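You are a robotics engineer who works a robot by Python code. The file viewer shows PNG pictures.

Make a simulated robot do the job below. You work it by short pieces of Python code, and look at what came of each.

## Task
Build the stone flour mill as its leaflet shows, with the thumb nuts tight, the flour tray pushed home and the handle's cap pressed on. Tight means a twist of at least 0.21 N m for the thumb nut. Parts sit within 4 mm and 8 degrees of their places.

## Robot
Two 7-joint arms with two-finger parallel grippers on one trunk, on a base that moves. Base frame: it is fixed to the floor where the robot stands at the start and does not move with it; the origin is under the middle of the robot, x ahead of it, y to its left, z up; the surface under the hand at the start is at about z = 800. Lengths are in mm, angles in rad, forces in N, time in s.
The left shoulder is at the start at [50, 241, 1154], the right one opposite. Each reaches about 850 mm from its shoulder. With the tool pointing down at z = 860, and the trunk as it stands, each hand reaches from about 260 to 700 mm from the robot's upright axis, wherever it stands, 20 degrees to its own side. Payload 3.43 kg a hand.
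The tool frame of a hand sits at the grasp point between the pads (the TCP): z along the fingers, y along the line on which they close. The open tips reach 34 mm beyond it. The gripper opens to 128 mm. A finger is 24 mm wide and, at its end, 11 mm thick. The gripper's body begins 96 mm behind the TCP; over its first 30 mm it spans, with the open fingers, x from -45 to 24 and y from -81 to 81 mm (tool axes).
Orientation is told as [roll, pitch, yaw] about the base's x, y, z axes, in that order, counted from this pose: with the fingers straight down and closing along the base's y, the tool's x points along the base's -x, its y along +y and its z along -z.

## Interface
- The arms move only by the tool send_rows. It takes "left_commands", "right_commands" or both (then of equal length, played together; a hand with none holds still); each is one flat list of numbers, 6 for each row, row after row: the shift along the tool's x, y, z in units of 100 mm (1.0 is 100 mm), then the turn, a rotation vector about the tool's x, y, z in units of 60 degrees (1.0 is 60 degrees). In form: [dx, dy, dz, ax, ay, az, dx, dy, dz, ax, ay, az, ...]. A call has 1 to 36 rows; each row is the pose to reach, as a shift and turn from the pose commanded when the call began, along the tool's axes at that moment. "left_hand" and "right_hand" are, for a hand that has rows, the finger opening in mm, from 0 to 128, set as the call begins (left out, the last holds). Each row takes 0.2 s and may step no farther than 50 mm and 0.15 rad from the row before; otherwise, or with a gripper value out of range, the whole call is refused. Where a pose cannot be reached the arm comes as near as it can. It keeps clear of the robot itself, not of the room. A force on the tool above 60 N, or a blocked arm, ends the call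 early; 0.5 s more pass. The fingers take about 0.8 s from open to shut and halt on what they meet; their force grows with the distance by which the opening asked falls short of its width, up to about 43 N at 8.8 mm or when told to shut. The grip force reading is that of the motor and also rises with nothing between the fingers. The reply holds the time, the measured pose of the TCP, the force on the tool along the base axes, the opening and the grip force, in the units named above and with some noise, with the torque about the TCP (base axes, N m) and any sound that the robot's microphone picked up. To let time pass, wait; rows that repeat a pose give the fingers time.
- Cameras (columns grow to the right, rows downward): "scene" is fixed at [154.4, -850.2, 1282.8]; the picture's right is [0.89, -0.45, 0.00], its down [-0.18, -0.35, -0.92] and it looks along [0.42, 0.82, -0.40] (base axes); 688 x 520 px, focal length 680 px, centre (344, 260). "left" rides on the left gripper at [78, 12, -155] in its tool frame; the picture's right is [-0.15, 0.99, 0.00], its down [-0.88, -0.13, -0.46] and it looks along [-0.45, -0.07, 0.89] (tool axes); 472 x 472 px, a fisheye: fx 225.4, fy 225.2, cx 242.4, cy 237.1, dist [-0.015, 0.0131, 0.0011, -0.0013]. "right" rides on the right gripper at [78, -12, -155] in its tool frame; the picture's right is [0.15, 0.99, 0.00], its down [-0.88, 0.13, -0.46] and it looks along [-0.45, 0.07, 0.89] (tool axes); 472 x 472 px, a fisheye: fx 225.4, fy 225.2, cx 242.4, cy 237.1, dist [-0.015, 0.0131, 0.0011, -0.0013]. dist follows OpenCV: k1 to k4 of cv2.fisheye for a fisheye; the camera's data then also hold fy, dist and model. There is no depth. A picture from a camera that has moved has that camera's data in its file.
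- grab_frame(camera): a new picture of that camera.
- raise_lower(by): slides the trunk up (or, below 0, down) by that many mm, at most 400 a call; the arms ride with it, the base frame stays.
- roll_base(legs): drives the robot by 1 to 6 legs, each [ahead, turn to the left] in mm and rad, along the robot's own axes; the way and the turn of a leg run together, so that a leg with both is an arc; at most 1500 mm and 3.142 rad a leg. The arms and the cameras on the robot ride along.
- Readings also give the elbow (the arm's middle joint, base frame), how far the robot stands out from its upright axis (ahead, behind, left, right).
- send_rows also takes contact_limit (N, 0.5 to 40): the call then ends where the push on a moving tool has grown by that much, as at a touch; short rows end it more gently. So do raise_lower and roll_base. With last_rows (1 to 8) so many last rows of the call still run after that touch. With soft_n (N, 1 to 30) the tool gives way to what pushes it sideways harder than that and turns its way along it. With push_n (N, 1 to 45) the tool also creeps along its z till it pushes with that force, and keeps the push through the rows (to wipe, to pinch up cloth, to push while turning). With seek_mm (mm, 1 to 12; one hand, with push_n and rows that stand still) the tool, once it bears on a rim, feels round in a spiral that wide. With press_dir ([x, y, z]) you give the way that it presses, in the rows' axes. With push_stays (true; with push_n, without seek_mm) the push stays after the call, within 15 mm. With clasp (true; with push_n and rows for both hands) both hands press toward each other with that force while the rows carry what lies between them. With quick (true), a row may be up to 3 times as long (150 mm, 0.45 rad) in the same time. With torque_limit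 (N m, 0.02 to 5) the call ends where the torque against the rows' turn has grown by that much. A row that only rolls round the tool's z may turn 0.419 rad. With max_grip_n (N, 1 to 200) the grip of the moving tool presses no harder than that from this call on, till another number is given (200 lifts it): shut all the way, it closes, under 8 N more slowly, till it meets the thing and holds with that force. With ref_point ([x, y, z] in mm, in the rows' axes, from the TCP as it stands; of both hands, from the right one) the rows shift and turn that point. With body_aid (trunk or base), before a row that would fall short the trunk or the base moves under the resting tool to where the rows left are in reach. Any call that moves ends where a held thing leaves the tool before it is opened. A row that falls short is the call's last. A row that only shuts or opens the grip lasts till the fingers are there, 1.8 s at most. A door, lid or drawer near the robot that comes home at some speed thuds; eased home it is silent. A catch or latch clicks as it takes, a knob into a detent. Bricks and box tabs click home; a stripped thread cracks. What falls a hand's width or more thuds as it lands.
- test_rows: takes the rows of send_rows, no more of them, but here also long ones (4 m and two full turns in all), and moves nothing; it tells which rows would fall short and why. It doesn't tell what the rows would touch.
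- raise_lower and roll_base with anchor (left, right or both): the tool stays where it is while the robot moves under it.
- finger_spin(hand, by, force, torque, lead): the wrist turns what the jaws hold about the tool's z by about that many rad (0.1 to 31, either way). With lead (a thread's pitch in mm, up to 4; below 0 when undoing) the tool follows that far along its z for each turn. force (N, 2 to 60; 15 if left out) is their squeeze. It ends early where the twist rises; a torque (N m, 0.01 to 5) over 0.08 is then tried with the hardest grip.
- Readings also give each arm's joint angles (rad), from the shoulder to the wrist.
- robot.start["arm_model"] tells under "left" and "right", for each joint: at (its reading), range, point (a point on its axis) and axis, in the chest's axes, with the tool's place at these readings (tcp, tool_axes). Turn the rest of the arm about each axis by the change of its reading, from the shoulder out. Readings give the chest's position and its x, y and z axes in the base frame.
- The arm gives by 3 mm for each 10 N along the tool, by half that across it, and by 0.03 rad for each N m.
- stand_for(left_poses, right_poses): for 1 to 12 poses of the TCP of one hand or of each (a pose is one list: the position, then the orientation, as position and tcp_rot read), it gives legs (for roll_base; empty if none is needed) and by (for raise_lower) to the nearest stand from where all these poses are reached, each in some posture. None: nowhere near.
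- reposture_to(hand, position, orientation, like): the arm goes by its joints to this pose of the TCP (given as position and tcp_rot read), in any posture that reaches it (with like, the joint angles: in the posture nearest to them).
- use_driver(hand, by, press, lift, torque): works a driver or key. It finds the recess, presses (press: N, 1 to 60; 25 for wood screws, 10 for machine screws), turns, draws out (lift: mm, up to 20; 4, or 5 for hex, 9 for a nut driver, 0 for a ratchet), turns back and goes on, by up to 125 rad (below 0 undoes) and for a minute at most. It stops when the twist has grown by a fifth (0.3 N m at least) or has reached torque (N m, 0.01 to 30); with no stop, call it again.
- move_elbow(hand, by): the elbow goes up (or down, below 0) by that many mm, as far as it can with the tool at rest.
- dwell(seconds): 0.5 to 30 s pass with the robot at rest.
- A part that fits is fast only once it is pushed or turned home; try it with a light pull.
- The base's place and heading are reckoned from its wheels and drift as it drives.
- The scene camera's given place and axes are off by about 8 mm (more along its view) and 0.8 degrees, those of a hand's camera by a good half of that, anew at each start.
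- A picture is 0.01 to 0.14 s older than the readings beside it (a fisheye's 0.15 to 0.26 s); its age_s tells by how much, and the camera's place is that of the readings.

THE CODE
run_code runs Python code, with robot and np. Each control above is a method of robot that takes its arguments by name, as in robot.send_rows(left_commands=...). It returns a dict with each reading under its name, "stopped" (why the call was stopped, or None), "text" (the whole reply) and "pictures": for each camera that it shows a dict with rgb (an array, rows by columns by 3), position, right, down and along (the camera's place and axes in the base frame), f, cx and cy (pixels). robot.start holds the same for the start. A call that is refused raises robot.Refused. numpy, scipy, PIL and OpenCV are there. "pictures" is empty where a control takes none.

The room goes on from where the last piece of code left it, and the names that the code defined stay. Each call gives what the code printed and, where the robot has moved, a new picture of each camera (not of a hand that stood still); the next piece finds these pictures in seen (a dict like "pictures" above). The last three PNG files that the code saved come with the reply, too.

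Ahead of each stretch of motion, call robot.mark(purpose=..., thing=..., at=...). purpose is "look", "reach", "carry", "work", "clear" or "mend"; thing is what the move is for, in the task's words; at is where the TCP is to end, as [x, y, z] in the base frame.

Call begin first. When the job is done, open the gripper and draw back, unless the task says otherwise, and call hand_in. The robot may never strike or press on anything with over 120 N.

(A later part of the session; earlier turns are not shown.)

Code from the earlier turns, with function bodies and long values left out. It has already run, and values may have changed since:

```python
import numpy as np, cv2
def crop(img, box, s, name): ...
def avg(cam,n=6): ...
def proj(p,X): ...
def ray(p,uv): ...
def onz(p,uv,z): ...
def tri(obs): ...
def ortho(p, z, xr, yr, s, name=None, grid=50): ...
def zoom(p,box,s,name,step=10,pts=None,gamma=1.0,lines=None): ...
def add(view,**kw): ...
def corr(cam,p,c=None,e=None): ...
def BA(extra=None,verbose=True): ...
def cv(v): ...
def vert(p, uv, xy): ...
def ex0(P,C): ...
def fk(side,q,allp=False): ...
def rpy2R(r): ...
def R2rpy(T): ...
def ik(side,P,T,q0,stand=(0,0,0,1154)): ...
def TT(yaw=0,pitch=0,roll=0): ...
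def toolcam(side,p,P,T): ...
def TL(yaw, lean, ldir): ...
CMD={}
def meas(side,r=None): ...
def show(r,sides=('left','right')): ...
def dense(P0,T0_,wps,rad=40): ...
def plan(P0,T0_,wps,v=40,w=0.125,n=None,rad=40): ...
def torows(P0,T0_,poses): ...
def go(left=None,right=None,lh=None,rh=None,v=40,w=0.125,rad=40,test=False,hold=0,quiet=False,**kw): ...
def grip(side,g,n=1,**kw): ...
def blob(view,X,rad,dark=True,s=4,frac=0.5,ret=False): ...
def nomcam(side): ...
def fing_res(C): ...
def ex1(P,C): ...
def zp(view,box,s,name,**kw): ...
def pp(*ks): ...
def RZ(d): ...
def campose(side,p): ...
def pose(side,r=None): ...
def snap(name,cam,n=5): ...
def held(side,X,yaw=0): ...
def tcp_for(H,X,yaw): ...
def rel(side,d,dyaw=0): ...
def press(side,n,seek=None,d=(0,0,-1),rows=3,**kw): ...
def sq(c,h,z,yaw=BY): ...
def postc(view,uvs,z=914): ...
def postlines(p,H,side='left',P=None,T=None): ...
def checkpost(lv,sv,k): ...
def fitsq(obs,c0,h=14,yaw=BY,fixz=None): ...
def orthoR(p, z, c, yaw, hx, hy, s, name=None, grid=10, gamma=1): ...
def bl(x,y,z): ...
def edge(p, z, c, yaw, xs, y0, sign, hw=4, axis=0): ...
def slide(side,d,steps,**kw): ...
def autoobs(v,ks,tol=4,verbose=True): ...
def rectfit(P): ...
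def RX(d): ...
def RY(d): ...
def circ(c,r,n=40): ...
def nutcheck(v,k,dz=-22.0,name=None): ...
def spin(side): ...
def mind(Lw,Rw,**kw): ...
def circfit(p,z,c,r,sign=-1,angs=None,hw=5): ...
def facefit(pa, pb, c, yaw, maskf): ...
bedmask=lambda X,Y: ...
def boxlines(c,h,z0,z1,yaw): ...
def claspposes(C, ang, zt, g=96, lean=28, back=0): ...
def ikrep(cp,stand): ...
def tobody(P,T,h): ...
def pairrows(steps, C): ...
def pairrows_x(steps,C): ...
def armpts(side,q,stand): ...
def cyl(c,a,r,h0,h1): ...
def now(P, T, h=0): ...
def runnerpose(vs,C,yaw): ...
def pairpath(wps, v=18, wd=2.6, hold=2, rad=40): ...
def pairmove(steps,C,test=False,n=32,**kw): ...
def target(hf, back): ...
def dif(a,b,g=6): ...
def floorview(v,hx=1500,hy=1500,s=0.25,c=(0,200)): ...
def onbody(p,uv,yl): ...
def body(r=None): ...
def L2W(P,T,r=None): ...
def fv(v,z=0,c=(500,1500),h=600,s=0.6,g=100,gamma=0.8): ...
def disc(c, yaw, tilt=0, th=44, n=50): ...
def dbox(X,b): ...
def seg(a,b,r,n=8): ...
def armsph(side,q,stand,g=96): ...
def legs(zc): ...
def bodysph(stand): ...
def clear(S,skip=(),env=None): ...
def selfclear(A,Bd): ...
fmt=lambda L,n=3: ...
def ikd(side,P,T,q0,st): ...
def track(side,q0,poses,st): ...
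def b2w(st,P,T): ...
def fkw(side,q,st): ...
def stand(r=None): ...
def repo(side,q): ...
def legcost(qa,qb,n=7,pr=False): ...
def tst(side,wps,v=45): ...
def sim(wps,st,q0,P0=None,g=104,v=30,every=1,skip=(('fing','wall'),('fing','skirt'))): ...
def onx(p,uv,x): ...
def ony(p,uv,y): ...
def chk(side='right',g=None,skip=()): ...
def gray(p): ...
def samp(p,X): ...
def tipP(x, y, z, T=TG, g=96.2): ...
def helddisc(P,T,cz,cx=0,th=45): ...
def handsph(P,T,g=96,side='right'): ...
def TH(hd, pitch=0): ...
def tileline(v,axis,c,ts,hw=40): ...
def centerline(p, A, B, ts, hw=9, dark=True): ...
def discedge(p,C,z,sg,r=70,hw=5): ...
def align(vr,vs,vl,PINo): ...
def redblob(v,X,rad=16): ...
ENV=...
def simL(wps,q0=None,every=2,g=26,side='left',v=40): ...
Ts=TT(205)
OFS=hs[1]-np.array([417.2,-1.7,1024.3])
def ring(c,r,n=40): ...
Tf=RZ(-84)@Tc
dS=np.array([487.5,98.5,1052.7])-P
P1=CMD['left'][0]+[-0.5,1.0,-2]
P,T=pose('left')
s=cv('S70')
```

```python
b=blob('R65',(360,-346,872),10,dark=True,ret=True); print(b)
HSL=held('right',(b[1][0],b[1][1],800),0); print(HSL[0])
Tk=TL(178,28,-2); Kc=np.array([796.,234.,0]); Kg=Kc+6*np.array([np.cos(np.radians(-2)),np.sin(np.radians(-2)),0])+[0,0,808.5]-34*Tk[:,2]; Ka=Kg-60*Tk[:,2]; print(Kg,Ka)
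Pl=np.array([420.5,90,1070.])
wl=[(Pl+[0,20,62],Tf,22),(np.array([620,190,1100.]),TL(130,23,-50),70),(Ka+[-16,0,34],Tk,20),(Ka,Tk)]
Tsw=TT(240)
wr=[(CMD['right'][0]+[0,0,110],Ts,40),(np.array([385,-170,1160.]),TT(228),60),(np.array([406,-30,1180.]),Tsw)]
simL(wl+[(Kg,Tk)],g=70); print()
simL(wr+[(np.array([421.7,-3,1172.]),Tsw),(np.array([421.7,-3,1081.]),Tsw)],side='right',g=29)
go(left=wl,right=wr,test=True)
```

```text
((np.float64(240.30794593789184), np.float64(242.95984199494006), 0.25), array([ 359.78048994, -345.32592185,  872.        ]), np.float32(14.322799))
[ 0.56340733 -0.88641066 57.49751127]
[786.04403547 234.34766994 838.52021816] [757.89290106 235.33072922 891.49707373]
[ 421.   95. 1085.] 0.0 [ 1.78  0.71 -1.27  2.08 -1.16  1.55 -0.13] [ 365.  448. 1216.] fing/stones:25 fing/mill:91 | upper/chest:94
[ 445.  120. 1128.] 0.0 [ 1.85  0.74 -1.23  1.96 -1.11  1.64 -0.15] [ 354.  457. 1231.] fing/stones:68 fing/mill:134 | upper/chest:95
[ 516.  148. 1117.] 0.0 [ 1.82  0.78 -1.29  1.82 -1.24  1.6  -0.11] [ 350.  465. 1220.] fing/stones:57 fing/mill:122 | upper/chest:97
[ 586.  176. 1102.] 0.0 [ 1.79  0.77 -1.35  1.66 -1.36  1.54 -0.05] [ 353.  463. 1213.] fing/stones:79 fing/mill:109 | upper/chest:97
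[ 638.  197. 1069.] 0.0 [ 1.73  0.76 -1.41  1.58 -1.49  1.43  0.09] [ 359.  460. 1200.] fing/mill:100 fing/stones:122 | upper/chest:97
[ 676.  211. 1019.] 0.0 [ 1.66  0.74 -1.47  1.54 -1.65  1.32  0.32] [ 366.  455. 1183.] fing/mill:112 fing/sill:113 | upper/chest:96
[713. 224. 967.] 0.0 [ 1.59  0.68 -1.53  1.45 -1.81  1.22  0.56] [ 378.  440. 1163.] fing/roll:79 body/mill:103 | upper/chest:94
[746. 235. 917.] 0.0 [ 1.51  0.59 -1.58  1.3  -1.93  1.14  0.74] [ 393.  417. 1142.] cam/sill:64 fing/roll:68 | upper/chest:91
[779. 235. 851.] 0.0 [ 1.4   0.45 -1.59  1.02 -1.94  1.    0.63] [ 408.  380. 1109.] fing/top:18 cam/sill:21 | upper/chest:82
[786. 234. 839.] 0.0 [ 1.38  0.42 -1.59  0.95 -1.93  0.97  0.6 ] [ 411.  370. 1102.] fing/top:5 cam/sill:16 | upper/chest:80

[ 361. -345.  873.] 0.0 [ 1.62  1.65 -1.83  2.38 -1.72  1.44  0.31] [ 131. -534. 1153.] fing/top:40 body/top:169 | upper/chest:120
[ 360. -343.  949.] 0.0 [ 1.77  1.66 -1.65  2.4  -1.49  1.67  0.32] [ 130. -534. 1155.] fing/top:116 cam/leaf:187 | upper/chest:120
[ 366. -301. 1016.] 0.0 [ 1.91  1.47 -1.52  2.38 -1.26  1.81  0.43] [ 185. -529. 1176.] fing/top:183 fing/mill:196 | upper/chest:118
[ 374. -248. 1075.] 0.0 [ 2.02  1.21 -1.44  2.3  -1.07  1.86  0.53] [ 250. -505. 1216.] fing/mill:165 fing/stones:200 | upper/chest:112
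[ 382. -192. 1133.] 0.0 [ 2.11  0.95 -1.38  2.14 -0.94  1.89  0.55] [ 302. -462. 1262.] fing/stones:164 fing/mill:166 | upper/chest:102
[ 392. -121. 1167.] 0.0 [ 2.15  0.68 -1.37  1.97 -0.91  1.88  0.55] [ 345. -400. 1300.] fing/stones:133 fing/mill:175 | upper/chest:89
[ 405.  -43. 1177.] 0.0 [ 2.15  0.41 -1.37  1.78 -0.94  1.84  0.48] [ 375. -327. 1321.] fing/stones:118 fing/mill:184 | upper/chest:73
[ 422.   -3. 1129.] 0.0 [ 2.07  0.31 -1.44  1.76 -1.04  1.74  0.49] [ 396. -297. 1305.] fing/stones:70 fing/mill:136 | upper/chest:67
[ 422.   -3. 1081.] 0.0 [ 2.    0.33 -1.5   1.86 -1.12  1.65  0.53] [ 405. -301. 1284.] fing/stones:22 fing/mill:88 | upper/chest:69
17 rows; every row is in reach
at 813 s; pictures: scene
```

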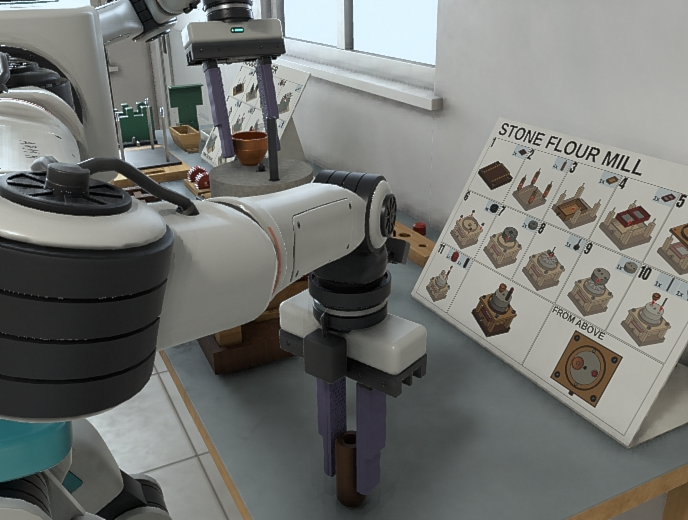

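```python
Tk=TL(178,35,-2); Kg=Kc+6*np.array([np.cos(np.radians(-2)),np.sin(np.radians(-2)),0])+[0,0,809.7]-34*Tk[:,2]; Ka=Kg-58*Tk[:,2]; print(Kg,Ka)
wl=[(Pl+[0,20,62],Tf,22),(np.array([620,190,1100.]),TL(130,25,-50),70),(Ka+[-18,0,34],Tk,20),(Ka,Tk)]
q=simL(wl+[(Kg,Tk)],g=60)
Tk2=RZ(-88)@Tk
simL([(Kg+[-8,0,50],Tk),(np.array([600,130,1130.]),RZ(-45)@Tk),(np.array([422,10,1160.]),Tk2),(np.array([422,10,1130.]),Tk2)],q0=q,g=26,every=3)
go(left=wl,right=wr,test=True); print(ENV.get('sill') if isinstance(ENV,dict) else ENV)
```

```text
[782.50662597 234.471199   837.55116951] [749.25945829 235.63221568 885.06198807]
[ 421.   95. 1085.] 0.0 [ 1.78  0.71 -1.27  2.08 -1.16  1.55 -0.13] [ 365.  449. 1216.] fing/stones:25 fing/mill:91 | upper/chest:94
[ 446.  120. 1128.] 0.0 [ 1.85  0.75 -1.23  1.97 -1.11  1.63 -0.15] [ 353.  458. 1230.] fing/stones:68 fing/mill:134 | upper/chest:95
[ 517.  149. 1117.] 0.0 [ 1.81  0.79 -1.29  1.83 -1.24  1.58 -0.11] [ 347.  468. 1218.] fing/stones:57 fing/mill:122 | upper/chest:98
[ 586.  176. 1102.] 0.0 [ 1.77  0.79 -1.34  1.68 -1.36  1.51 -0.05] [ 350.  468. 1209.] fing/stones:83 fing/mill:109 | upper/chest:98
[ 636.  197. 1067.] 0.0 [ 1.72  0.8  -1.39  1.63 -1.51  1.38  0.11] [ 351.  469. 1195.] fing/mill:101 fing/stones:124 | upper/chest:99
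[ 671.  211. 1017.] 0.0 [ 1.63  0.8  -1.46  1.64 -1.71  1.25  0.36] [ 354.  469. 1175.] fing/mill:107 body/stones:107 | upper/chest:100
[704. 224. 963.] 0.0 [ 1.54  0.76 -1.52  1.6  -1.94  1.15  0.66] [ 363.  460. 1152.] fing/roll:73 body/mill:83 | upper/chest:99
[735. 235. 912.] 0.0 [ 1.45  0.68 -1.56  1.49 -2.12  1.08  0.9 ] [ 376.  440. 1128.] fing/roll:56 body/mill:80 | upper/chest:96
[774. 235. 849.] 0.0 [ 1.35  0.54 -1.58  1.2  -2.14  0.92  0.81] [ 394.  404. 1099.] fing/top:17 body/roll:38 | upper/chest:86
[783. 234. 838.] 0.0 [ 1.34  0.51 -1.58  1.13 -2.13  0.89  0.78] [ 398.  395. 1093.] fing/top:6 body/roll:28 | upper/chest:84
[780. 234. 853.] 0.0 [ 1.36  0.53 -1.58  1.17 -2.12  0.92  0.78] [ 397.  400. 1100.] fing/top:21 body/roll:42 | upper/chest:86
[735. 211. 943.] 0.0 [ 1.49  0.67 -1.53  1.48 -2.    1.06  0.68] [ 378.  439. 1140.] fing/roll:84 body/mill:89 | upper/chest:95
[ 670.  172. 1032.] 0.0 [ 1.62  0.77 -1.43  1.71 -1.77  1.19  0.46] [ 360.  463. 1174.] body/stones:95 fing/mill:120 | upper/chest:98
[ 604.  132. 1119.] 0.0 [ 1.75  0.77 -1.3   1.78 -1.5   1.33  0.24] [ 355.  464. 1205.] fing/leaf:107 fing/stones:120 | upper/chest:97
[ 518.   74. 1144.] 0.0 [ 1.77  0.73 -1.21  1.9  -1.3   1.37  0.08] [ 362.  453. 1213.] fing/stones:87 fing/leaf:124 | upper/chest:95
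[ 439.   21. 1156.] 0.0 [ 1.76  0.6  -1.14  1.95 -1.15  1.39 -0.07] [ 384.  422. 1217.] fing/stones:98 fing/mill:164 | upper/chest:88
[ 422.   10. 1130.] 0.0 [ 1.72  0.6  -1.16  2.03 -1.19  1.34 -0.06] [ 387.  420. 1206.] fing/stones:72 fing/mill:138 | upper/chest:89
17 rows; every row is in reach
([868, 200, 1030], [900, 1500, 1062])
at 813 s; pictures: scene
```

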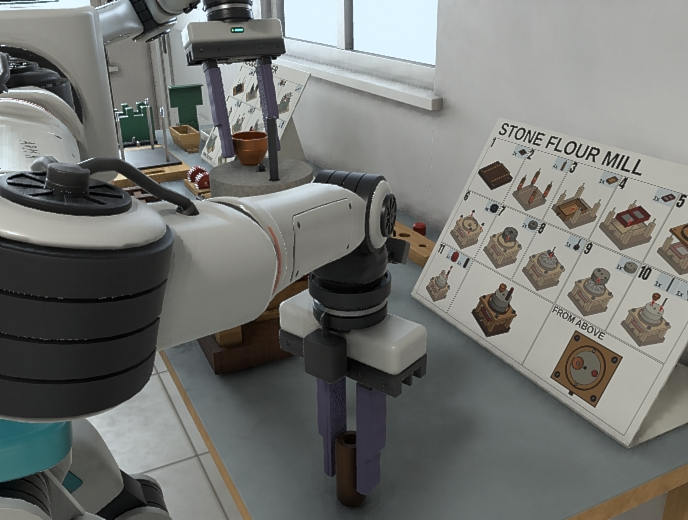

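```python
robot.mark(purpose='clear',thing='hopper',at=[420,110,1132])
r=go(left=[(Pl,Tf)],lh=74,v=8,hold=1,quiet=True); print(r['left_finger_gap'],r['left_contact_force'])
robot.mark(purpose='carry',thing='handle sleeve (right hand), while the left hand reaches for the cap',at=[422,-3,1082])
r=go(left=wl,right=wr,hold=2)
p=snap('L72','left',5); zoom(p,(190,150,300,260),8,'a.png',step=10)
p=snap('R66','right',5); zoom(p,(170,120,320,280),6,'c.png',step=10)
s=snap('S71','scene',5); zoom(s,(200,20,330,200),5,'b.png',step=10)
```

```text
73.7 [0.3, 0.3, -0.5]
left err [ 1.1 -3.3  1.2] [-0.18  0.29 -0.4 ]
right err [ 0.  -0.6 -0.3] [ 0.05 -0.03  0.08]
t 817.2 stopped: None
left [750.4, 232.3, 886.3] rpy [  0.2  34.7 177.7] F [-0.7, -0.3, 0.1] M [-0.02, 0.04, -0.02] gap 73.7 grip 0.1 q [ 1.42  0.62 -1.59  1.37 -2.12  1.    0.86]
right [406.0, -30.6, 1179.7] rpy [   0.     0.1 -119.9] F [-0.3, -0.5, -0.3] M [0.05, 0.0, 0.0] gap 28.7 grip 25.1 q [ 2.17  0.38 -1.4   1.74 -0.93  1.82  0.46]
  > left joints allow a turn about the tool's z of: [4.014, -2.618]
  > right joints allow a turn about the tool's z of: [3.142, -3.491]
  > stops so far: 1
at 817 s; pictures: scene, right, left, a.png, c.png, b.png
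```

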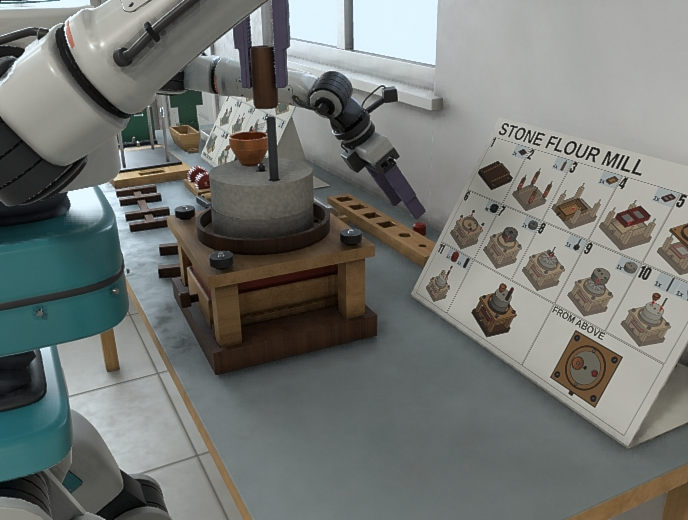

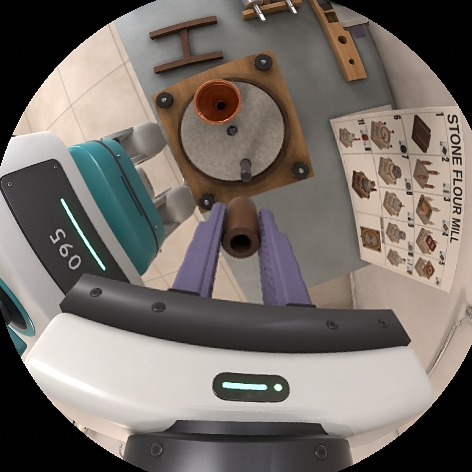

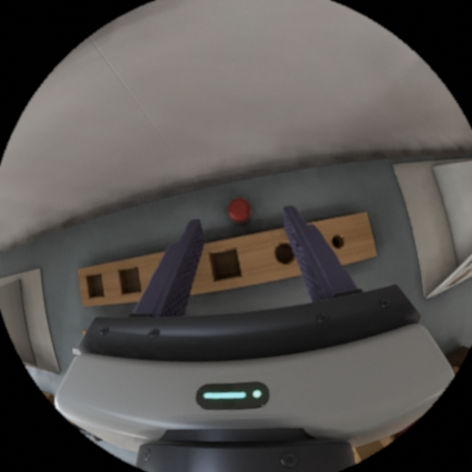

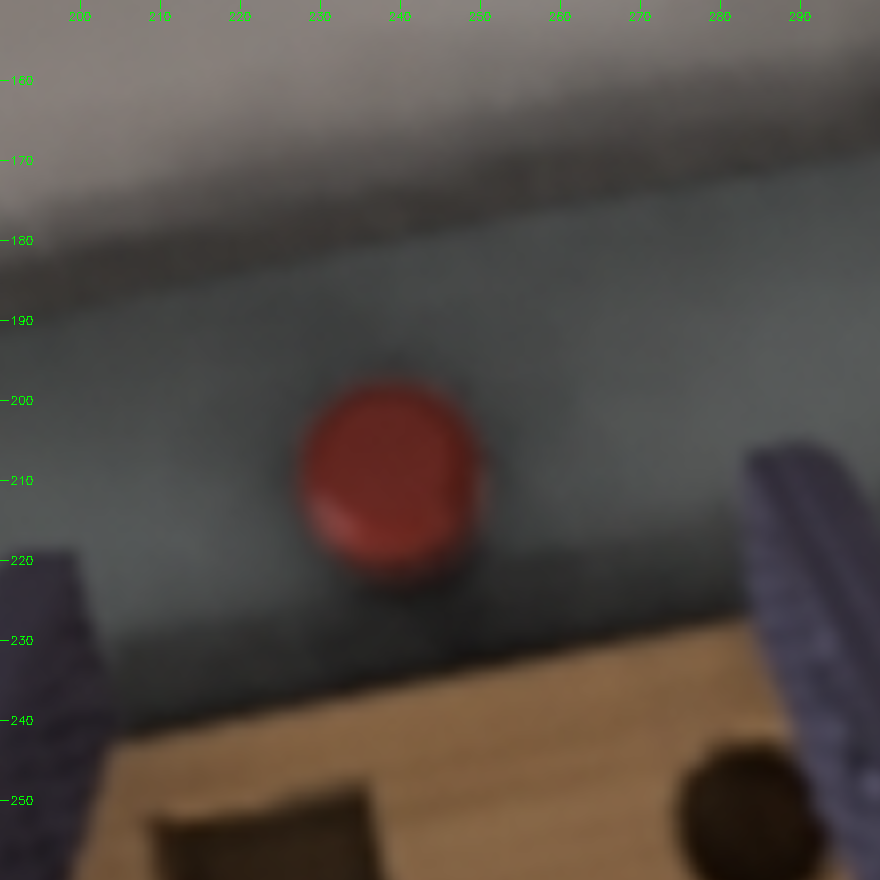

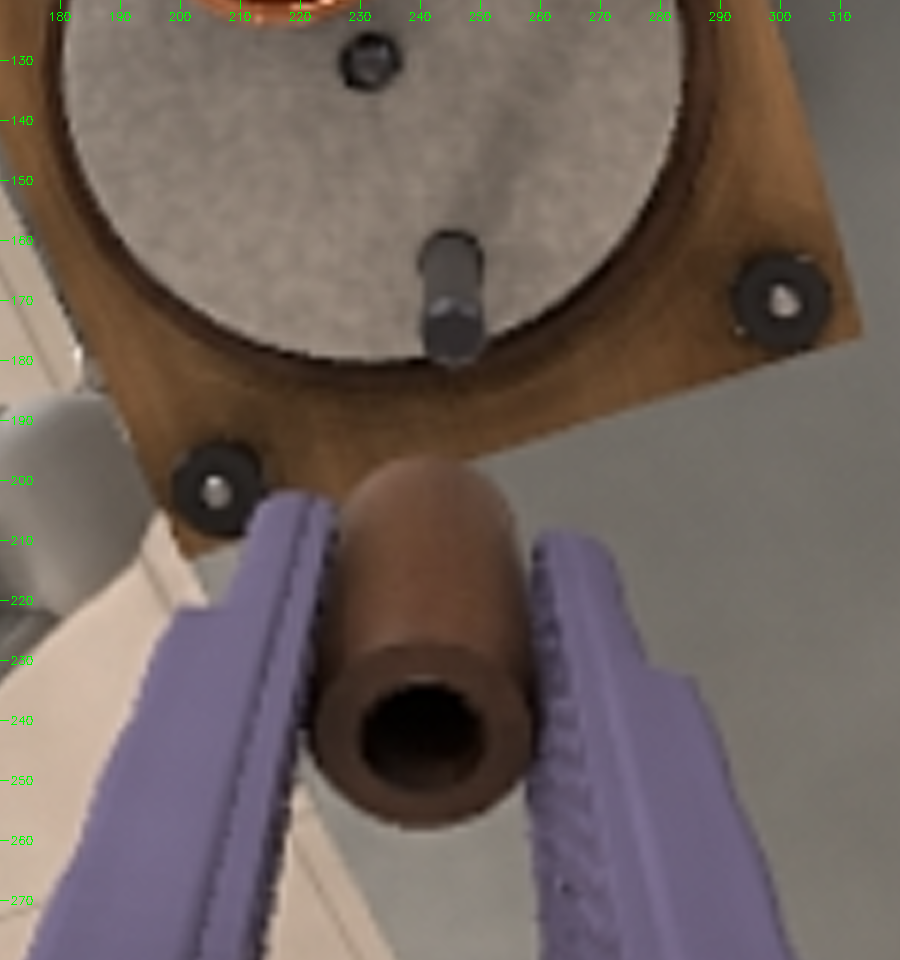

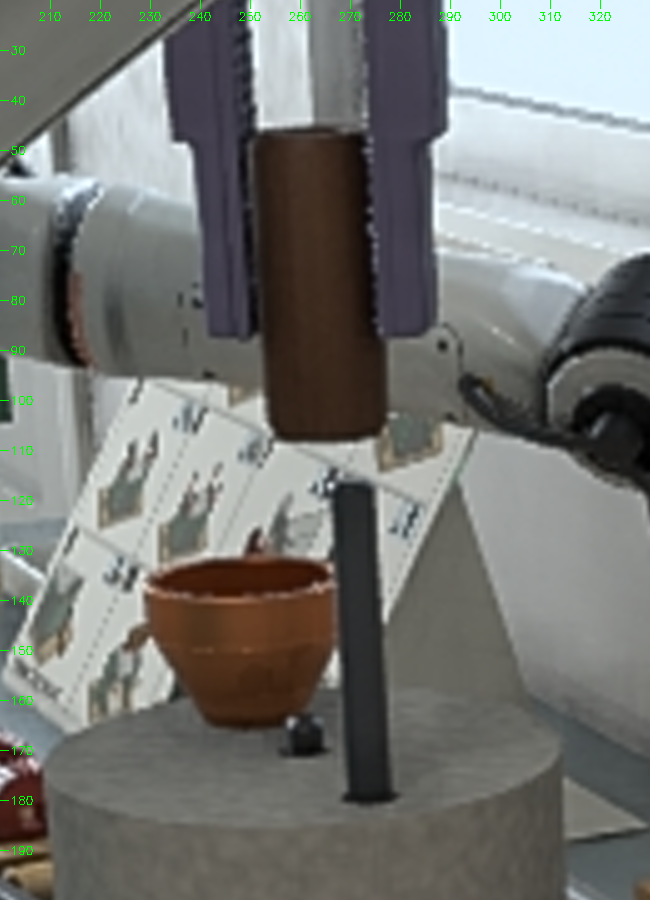

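```python
q=cv('R66'); s=cv('S71'); P,T=pose('right')
pt=onz(q,(245.6,175.6),1105.3); pf=onz(q,(245.2,163.2),1024.3); print('pin top',pt,'foot',pf)
print('runner',circfit(q,1024.3,(422,47),70,sign=-1,angs=np.r_[np.arange(160,255,8),np.arange(290,390,8)]))
Bs=P+T@HSL[0]; print('sleeve bottom',Bs)
bt=blob('R66',Bs+[0,0,72],10,dark=True,ret=True); print('sleeve top',bt)
OFR=np.array([421.73,-2.95,1105.3])+OFS-pt; print(OFR)
print('pin',centerline(s,pt+OFR,None,[1040,1085,1095],hw=10)); print('sleeve',centerline(s,Bs+OFR,None,[1128,1134,1140],hw=20))
zoom(q,(215,150,275,270),8,'a.png',step=10,lines=[proj(q,ring(Bs+[0,0,2],14.4)),proj(q,ring(Bs+[0,0,72],14.4)),proj(q,ring(pt,5.6))])
zoom(s,(240,35,295,130),10,'b.png',step=10,lines=[proj(s,ring(Bs+OFR,14.4)),proj(s,ring(Bs+OFR+[0,0,72],14.4)),proj(s,ring(pt+OFR,5.6))])
p=cv('L72'); print('cap',onz(p,redblob('L72',(796,234,815)),815),circfit(p,816,(796,234),13,sign=-1,hw=3))
```

```text
pin top [ 421.01136957   -3.91044968 1105.3       ] foot [ 421.66327183   -3.00439939 1024.3       ]
runner (array([421.05,  46.24,  69.77]), np.float64(0.09))
sleeve bottom [ 405.70218797  -29.56996004 1122.09675725]
sleeve top ((np.float64(240.1612153791155), np.float64(242.29504407019536), 0.25), array([ 406.18456941,  -29.60230787, 1194.09675725]), np.float32(13.64965))
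[ 41.42256715 -36.57217635   0.        ]
pin (array([ 0.93571058, -0.35276864,  0.        ]), [(np.float64(-0.6), np.float64(11.1)), (np.float64(-0.56), np.float64(10.9)), (np.float64(-0.36), np.float64(11.1))])
sleeve (array([ 0.93796026, -0.34674278,  0.        ]), [(np.float64(-0.11), np.float64(28.5)), (np.float64(-0.14), np.float64(29.1)), (np.float64(0.13), np.float64(29.0))])
cap [794.92815049 234.64370945 815.        ] (array([795.98, 234.04,  12.94]), np.float64(1.23))
at 817 s; pictures: a.png, b.png
```

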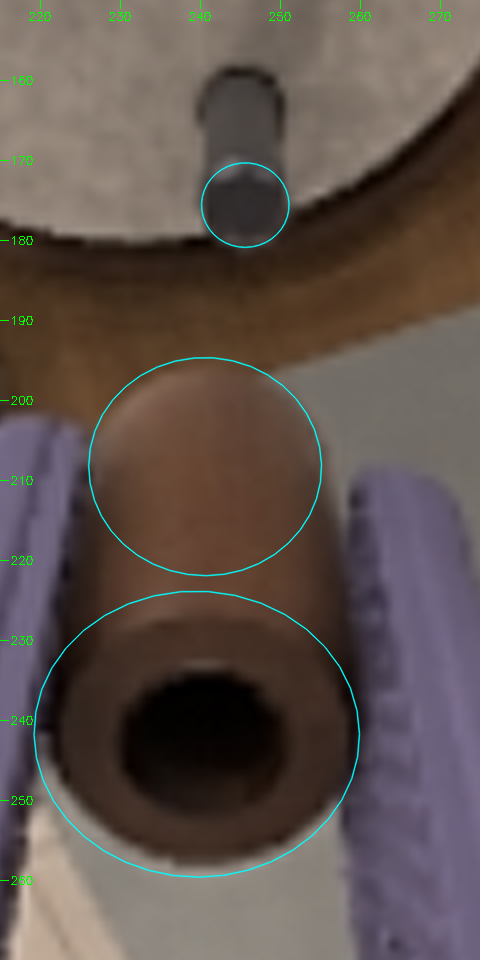

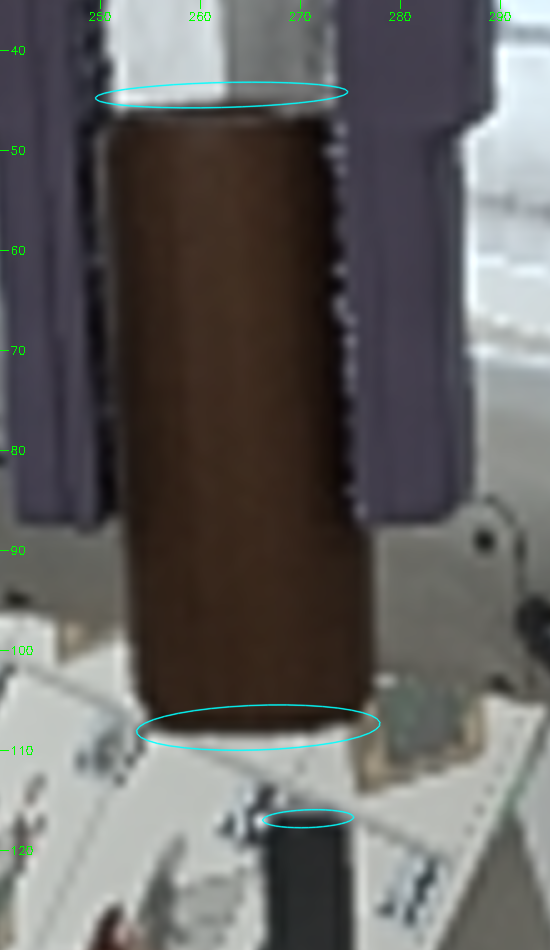

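```python
el=pose('left')[0]-CMD['left'][0]; print(el)
Kc=np.array([795.3,234.4,0]); Kg=Kc+6*np.array([np.cos(np.radians(-2)),np.sin(np.radians(-2)),0])+[0,0,810]-34*Tk[:,2]
Pr=CMD['right'][0]+[15.5,26.6,0]; Pr[2]=CMD['right'][0][2]-(1122.1-1111.5)
r=go(left=[(Kg-el*[0.5,0.6,0.3],Tk)],right=[(Pr+[-1,-2,7],Tsw,7),(Pr,Tsw)],lh=46,v=20,hold=2)
p=snap('L73','left',5); zoom(p,(190,170,300,280),8,'a.png',step=10)
p=snap('R67','right',5); zoom(p,(200,160,290,280),7,'c.png',step=10)
s=snap('S72','scene',5); s=cv('S72'); zoom(s,(240,75,300,145),12,'b.png',step=10)
print('pin',centerline(s,pt+OFR,None,[1040,1085,1095],hw=10)); print('sleeve',centerline(s,pt+OFR,None,[1118,1124,1130],hw=20))
print('cap',onz(cv('L73'),redblob('L73',(796,234,815)),815))
```

```text
[ 1.58775628 -3.58366401  0.72404986]
left err [ 0.4 -3.1  0.4] [-0.13  0.34 -0.37]
right err [ 0.3 -0.9 -0.9] [-0.05  0.03  0.08]
t 819.0 stopped: None
left [781.4, 233.9, 838.0] rpy [  0.2  34.7 177.7] F [-0.1, -0.2, -0.2] M [0.01, 0.01, -0.01] gap 45.6 grip 0.2 q [ 1.34  0.51 -1.59  1.12 -2.11  0.88  0.77]
right [421.8, -4.3, 1168.5] rpy [   0.    -0.1 -119.9] F [-0.2, 0.2, -0.5] M [0.03, 0.02, 0.04] gap 28.7 grip 25.0 q [ 2.16  0.29 -1.44  1.66 -0.96  1.79  0.44]
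  > left joints allow a turn about the tool's z of: [3.84, -2.793]
  > right joints allow a turn about the tool's z of: [3.316, -3.491]
  > stops so far: 1
pin (array([ 0.93571058, -0.35276864,  0.        ]), [(np.float64(-0.54), np.float64(11.0)), (np.float64(-0.59), np.float64(11.0)), (np.float64(-0.36), np.float64(11.1))])
sleeve (array([ 0.93571058, -0.35276864,  0.        ]), [(np.float64(0.74), np.float64(28.6)), (np.float64(-0.65), np.float64(31.8)), (np.float64(0.76), np.float64(29.1))])
cap [795.4245084  234.85468246 815.        ]
at 819 s; pictures: scene, right, left, a.png, c.png, b.png
```

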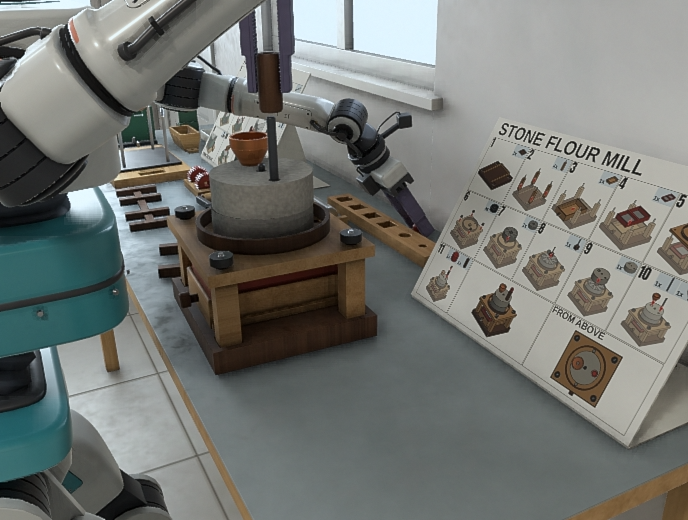

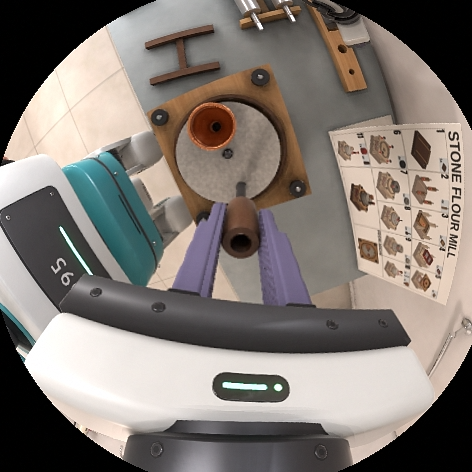

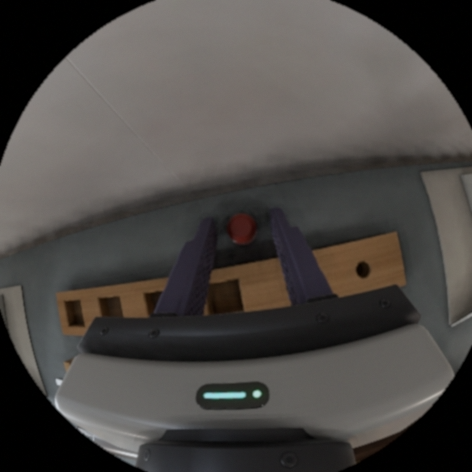

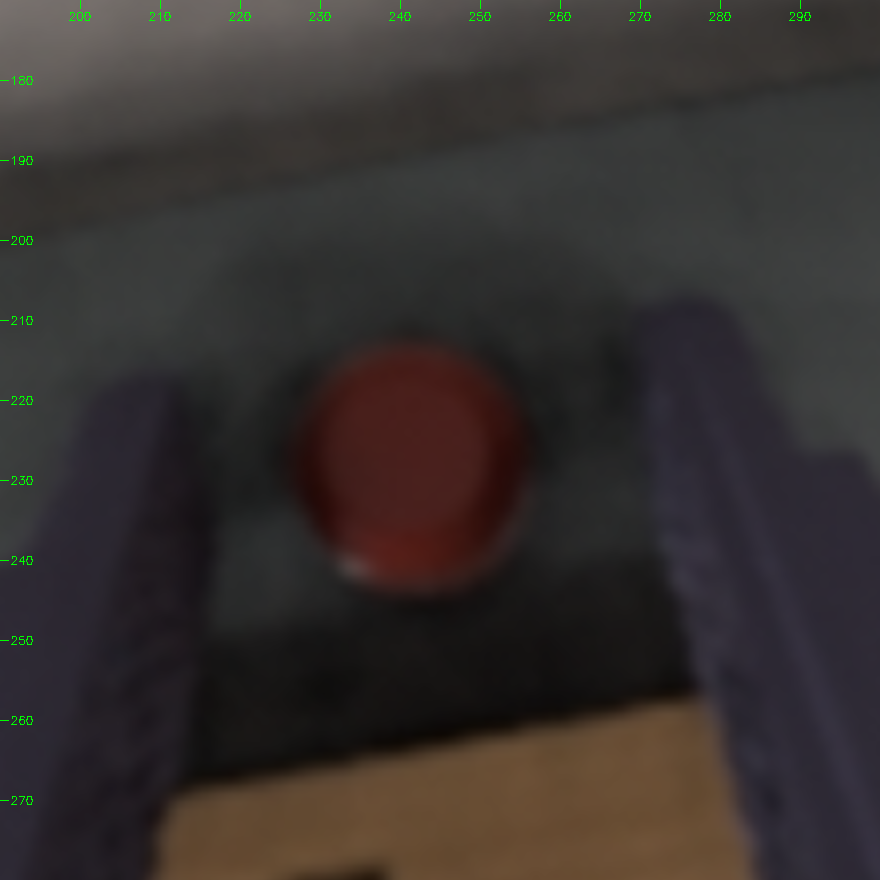

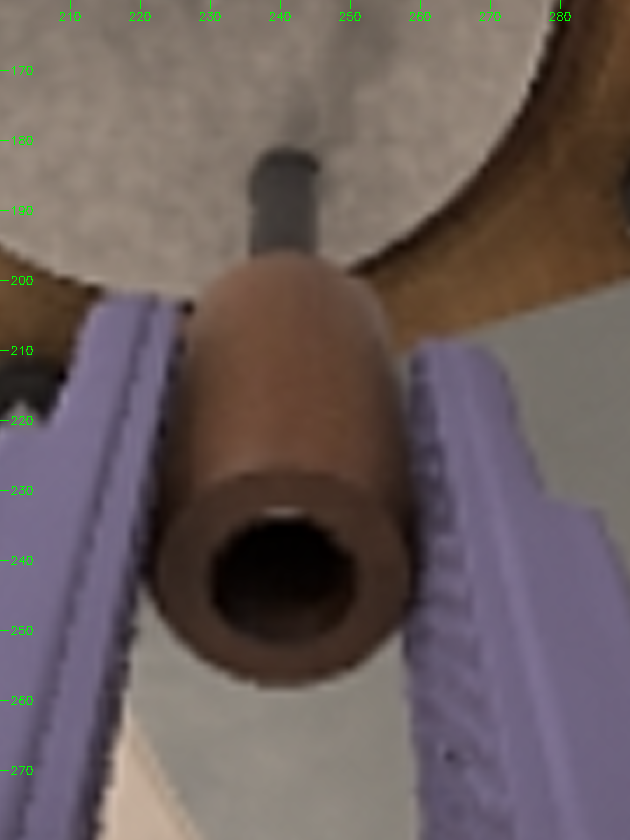

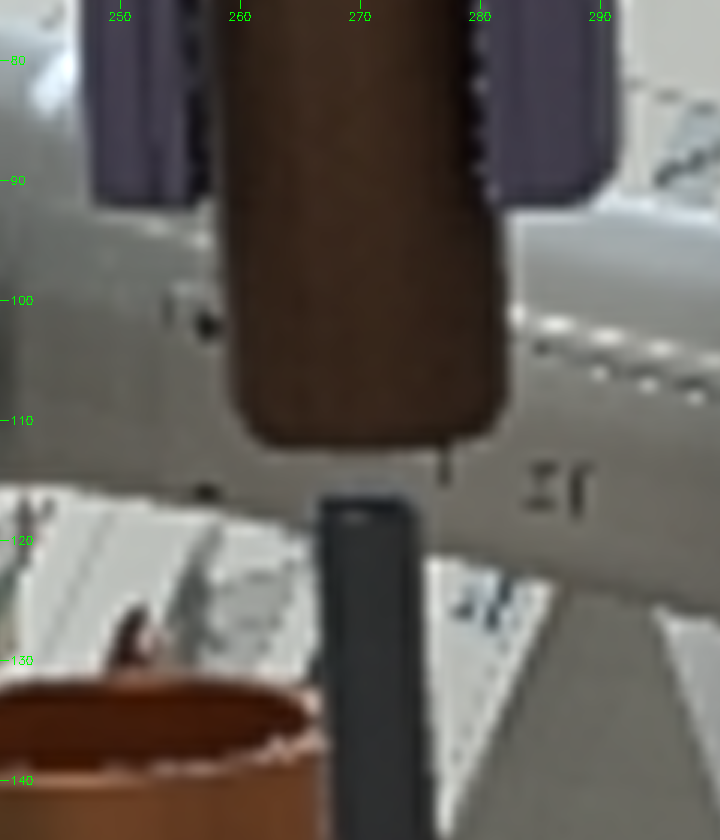

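```python
robot.mark(purpose='reach',thing='cap',at=[782,234,838])
r=grip('left',0,max_grip_n=40)
p=snap('L74','left',5); zoom(p,(190,170,300,280),8,'a.png',step=10)
robot.mark(purpose='carry',thing='handle sleeve',at=[421,-3,1082])
P1=CMD['right'][0]+[-1.0,0.8,-4]
r=go(right=[(P1,Tsw,2),(P1+[0.3,0.4,-87],Tsw)],v=5,contact_limit=6)
P,T=pose('right'); print(P+T@HSL[0])
s=snap('S73','scene',5); zoom(s,(235,95,305,195),9,'b.png',step=10)
```

```text
t 819.8 stopped: None
left [781.3, 234.0, 837.9] rpy [  0.1  34.7 177.7] F [0.1, 0.2, 0.0] M [0.0, 0.01, -0.04] gap 24.5 grip 42.6 q [ 1.34  0.51 -1.59  1.12 -2.11  0.88  0.77]
  > left joints allow a turn about the tool's z of: [3.84, -2.793]
  > stops so far: 1
t 824.6 stopped: stopped in row 20 (right hand): the force on the tool changed by as much as was asked; the commanded pose now lies on the row's line, as far along as the tool got
right [422.0, -2.8, 1080.5] rpy [   0.    -0.1 -119.9] F [-0.2, -0.7, 0.7] M [-0.01, -0.01, -0.01] gap 28.7 grip 25.0 q [ 2.03  0.33 -1.53  1.85 -1.1   1.63  0.51]
  > right joints allow a turn about the tool's z of: [3.491, -3.665]
  > stops so far: 1
  > stopped in row 20 (right hand): the force on the tool changed by as much as was asked; the commanded pose now lies on the row's line, as far along as the tool got
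[ 421.07626094   -1.77539143 1023.22553522]
at 825 s; pictures: scene, right, left, a.png, b.png
```

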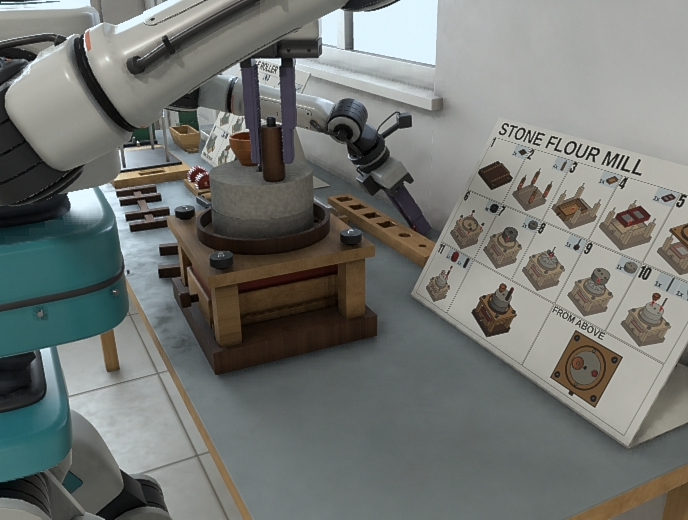

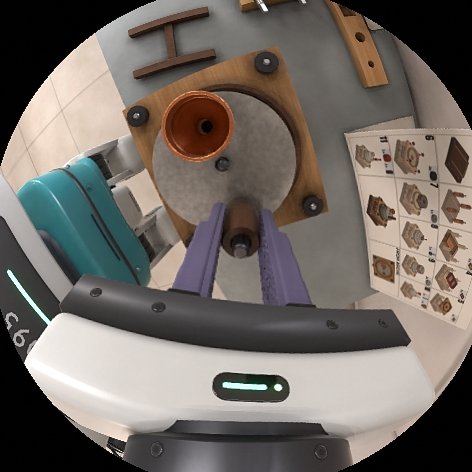

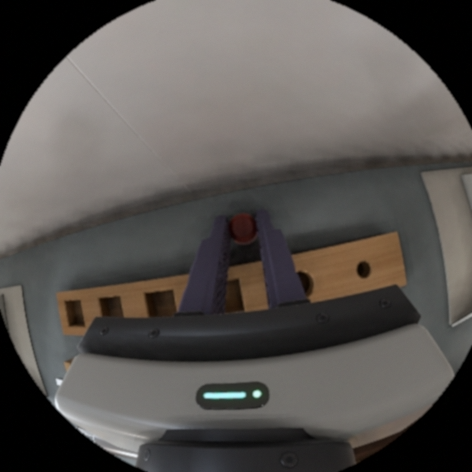

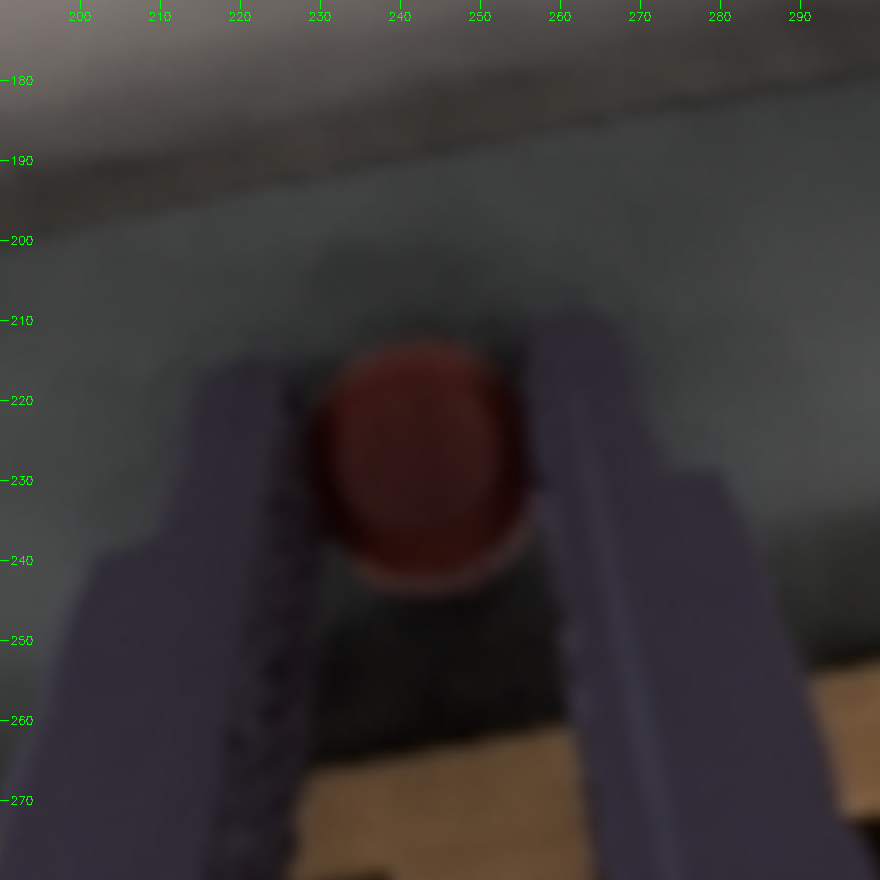

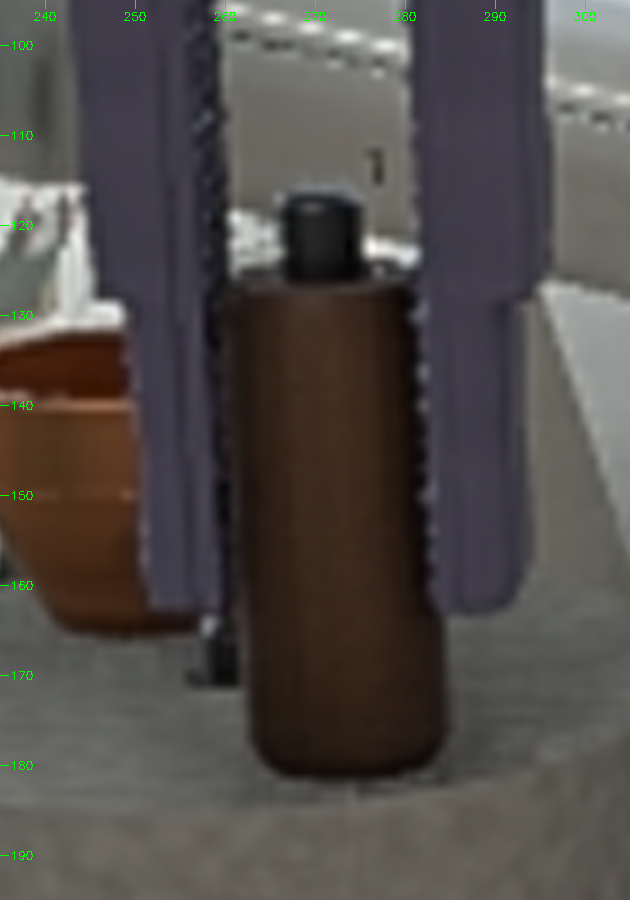

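```python
p=cv('L74'); cc=onz(p,(242.2,226.5),822); cc2=onz(p,redblob('L74',(796,234,815)),815); print(cc,cc2)
HCAP=held('left',((cc[0]+cc2[0])/2,(cc[1]+cc2[1])/2,800),0); print(HCAP[0])
Tk2=RZ(-88)@Tk
Pc,_=tcp_for(HCAP,(421.3,-3,1105.3+6),-88); print(Pc)
wl=[(CMD['left'][0]+[-6,0,55],Tk,25),(np.array([610,150,1120.]),RZ(-45)@Tk,70),(Pc+[32,28,12],Tk2)]
Pr0=CMD['right'][0]
wr=[(Pr0+[-20,-35,28],Tsw,20),(np.array([468,-160,1170.]),Tsw)]
simL(wl+[(Pc,Tk2)],g=25,every=3); print()
simL(wr,side='right',g=56)
go(left=wl,right=wr,test=True)
```

```text
[795.53264768 233.78226235 822.        ] [795.47810619 234.23040766 815.        ]
[-9.90204115 -0.64711733 39.53464008]
[ 420.79327743   11.37507221 1149.43866119]
[779. 235. 853.] 0.0 [ 1.37  0.52 -1.59  1.16 -2.1   0.92  0.77] [ 396.  400. 1102.] fing/top:21 body/roll:43 | upper/chest:86
[736. 217. 946.] 0.0 [ 1.51  0.68 -1.53  1.47 -1.97  1.05  0.65] [ 376.  441. 1142.] fing/roll:85 fing/wall:89 | upper/chest:96
[ 671.  182. 1036.] 0.0 [ 1.63  0.79 -1.43  1.69 -1.73  1.18  0.39] [ 354.  468. 1175.] body/stones:102 fing/mill:123 | upper/chest:99
[ 600.  142. 1114.] 0.0 [ 1.74  0.81 -1.3   1.78 -1.45  1.32  0.14] [ 347.  472. 1201.] fing/stones:113 fing/leaf:116 | upper/chest:99
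[ 524.   89. 1143.] 0.0 [ 1.76  0.75 -1.21  1.85 -1.25  1.38 -0.05] [ 356.  460. 1209.] fing/stones:87 fing/leaf:127 | upper/chest:96
[ 456.   41. 1158.] 0.0 [ 1.76  0.64 -1.15  1.88 -1.1   1.42 -0.21] [ 377.  432. 1215.] fing/stones:100 fing/mill:166 | upper/chest:90
[ 421.   11. 1149.] 0.0 [ 1.78  0.59 -1.16  1.99 -1.13  1.35 -0.07] [ 384.  419. 1221.] fing/stones:92 fing/mill:158 | upper/chest:88

[ 415.  -13. 1088.] 0.0 [ 2.04  0.36 -1.52  1.88 -1.08  1.64  0.51] [ 396. -311. 1294.] fing/stones:29 fing/mill:95 | upper/chest:70
[ 418.  -67. 1123.] 0.0 [ 2.09  0.52 -1.47  1.91 -1.02  1.74  0.43] [ 373. -358. 1297.] fing/stones:67 fing/mill:130 | upper/chest:80
[ 449. -125. 1152.] 0.0 [ 2.1   0.65 -1.45  1.82 -1.03  1.87  0.24] [ 354. -393. 1291.] fing/stones:121 fing/mill:160 | upper/chest:88
[ 468. -160. 1170.] 0.0 [ 2.11  0.71 -1.45  1.74 -1.05  1.94  0.12] [ 344. -408. 1288.] fing/leaf:157 fing/stones:157 | upper/chest:91
16 rows; every row is in reach
at 825 s; pictures: scene
```

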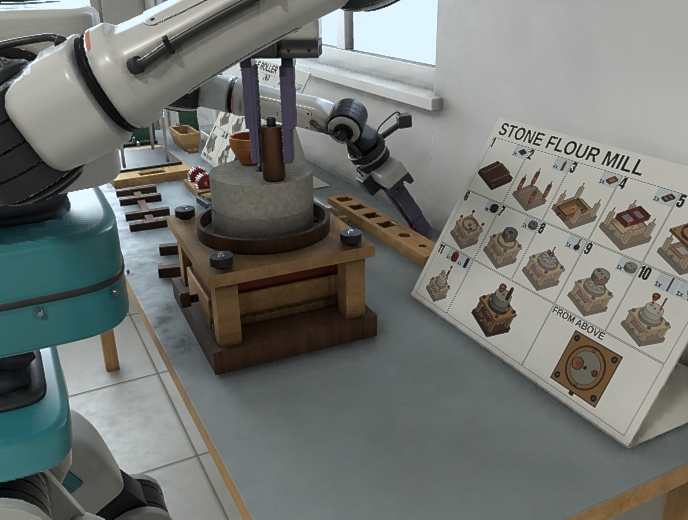

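```python
robot.mark(purpose='clear',thing='handle sleeve',at=[468,-160,1170])
r=grip('right',56,n=2)
robot.mark(purpose='carry',thing='cap (left hand), while the right hand draws back',at=[421,11,1135])
wl=[(CMD['left'][0]+[-6,0,55],Tk,25),(np.array([610,150,1120.]),RZ(-45)@Tk,70),(Pc+[36,34,10],Tk2)]
r=go(left=wl,right=wr,hold=2)
p=snap('L75','left',6); zoom(p,(210,150,320,260),8,'a.png',step=10)
p=snap('R68','right',5); zoom(p,(60,60,260,260),5,'c.png',step=10)
s=snap('S74','scene',6); zoom(s,(235,60,325,160),9,'b.png',step=10)
```

```text
t 825.6 stopped: None
right [422.0, -2.8, 1080.5] rpy [   0.    -0.1 -119.9] F [0.4, 0.3, 0.4] M [0.0, -0.02, 0.02] gap 55.8 grip 0.1 q [ 2.03  0.33 -1.53  1.85 -1.1   1.62  0.51]
  > right joints allow a turn about the tool's z of: [3.491, -3.665]
  > stops so far: 1
left err [ 1.2 -1.5  1.8] [-0.35  0.14 -0.14]
right err [ 0.2 -0.1  0.9] [-0.05  0.03  0.08]
t 829.6 stopped: None
left [458.0, 43.9, 1161.2] rpy [ 0.2 35.4 90. ] F [-0.4, -0.7, -1.4] M [0.02, -0.02, 0.02] gap 24.5 grip 42.8 q [ 1.76  0.65 -1.15  1.87 -1.09  1.43 -0.22]
right [468.2, -160.1, 1170.9] rpy [   0.    -0.1 -119.9] F [0.2, 0.1, -0.4] M [0.0, 0.02, 0.0] gap 55.8 grip 0.2 q [ 2.26  0.71 -1.65  1.74 -0.98  1.84  0.06]
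  > left joints allow a turn about the tool's z of: [2.793, -4.189]
  > right joints allow a turn about the tool's z of: [3.316, -3.142]
  > stops so far: 1
at 830 s; pictures: scene, right, left, a.png, c.png, b.png
```

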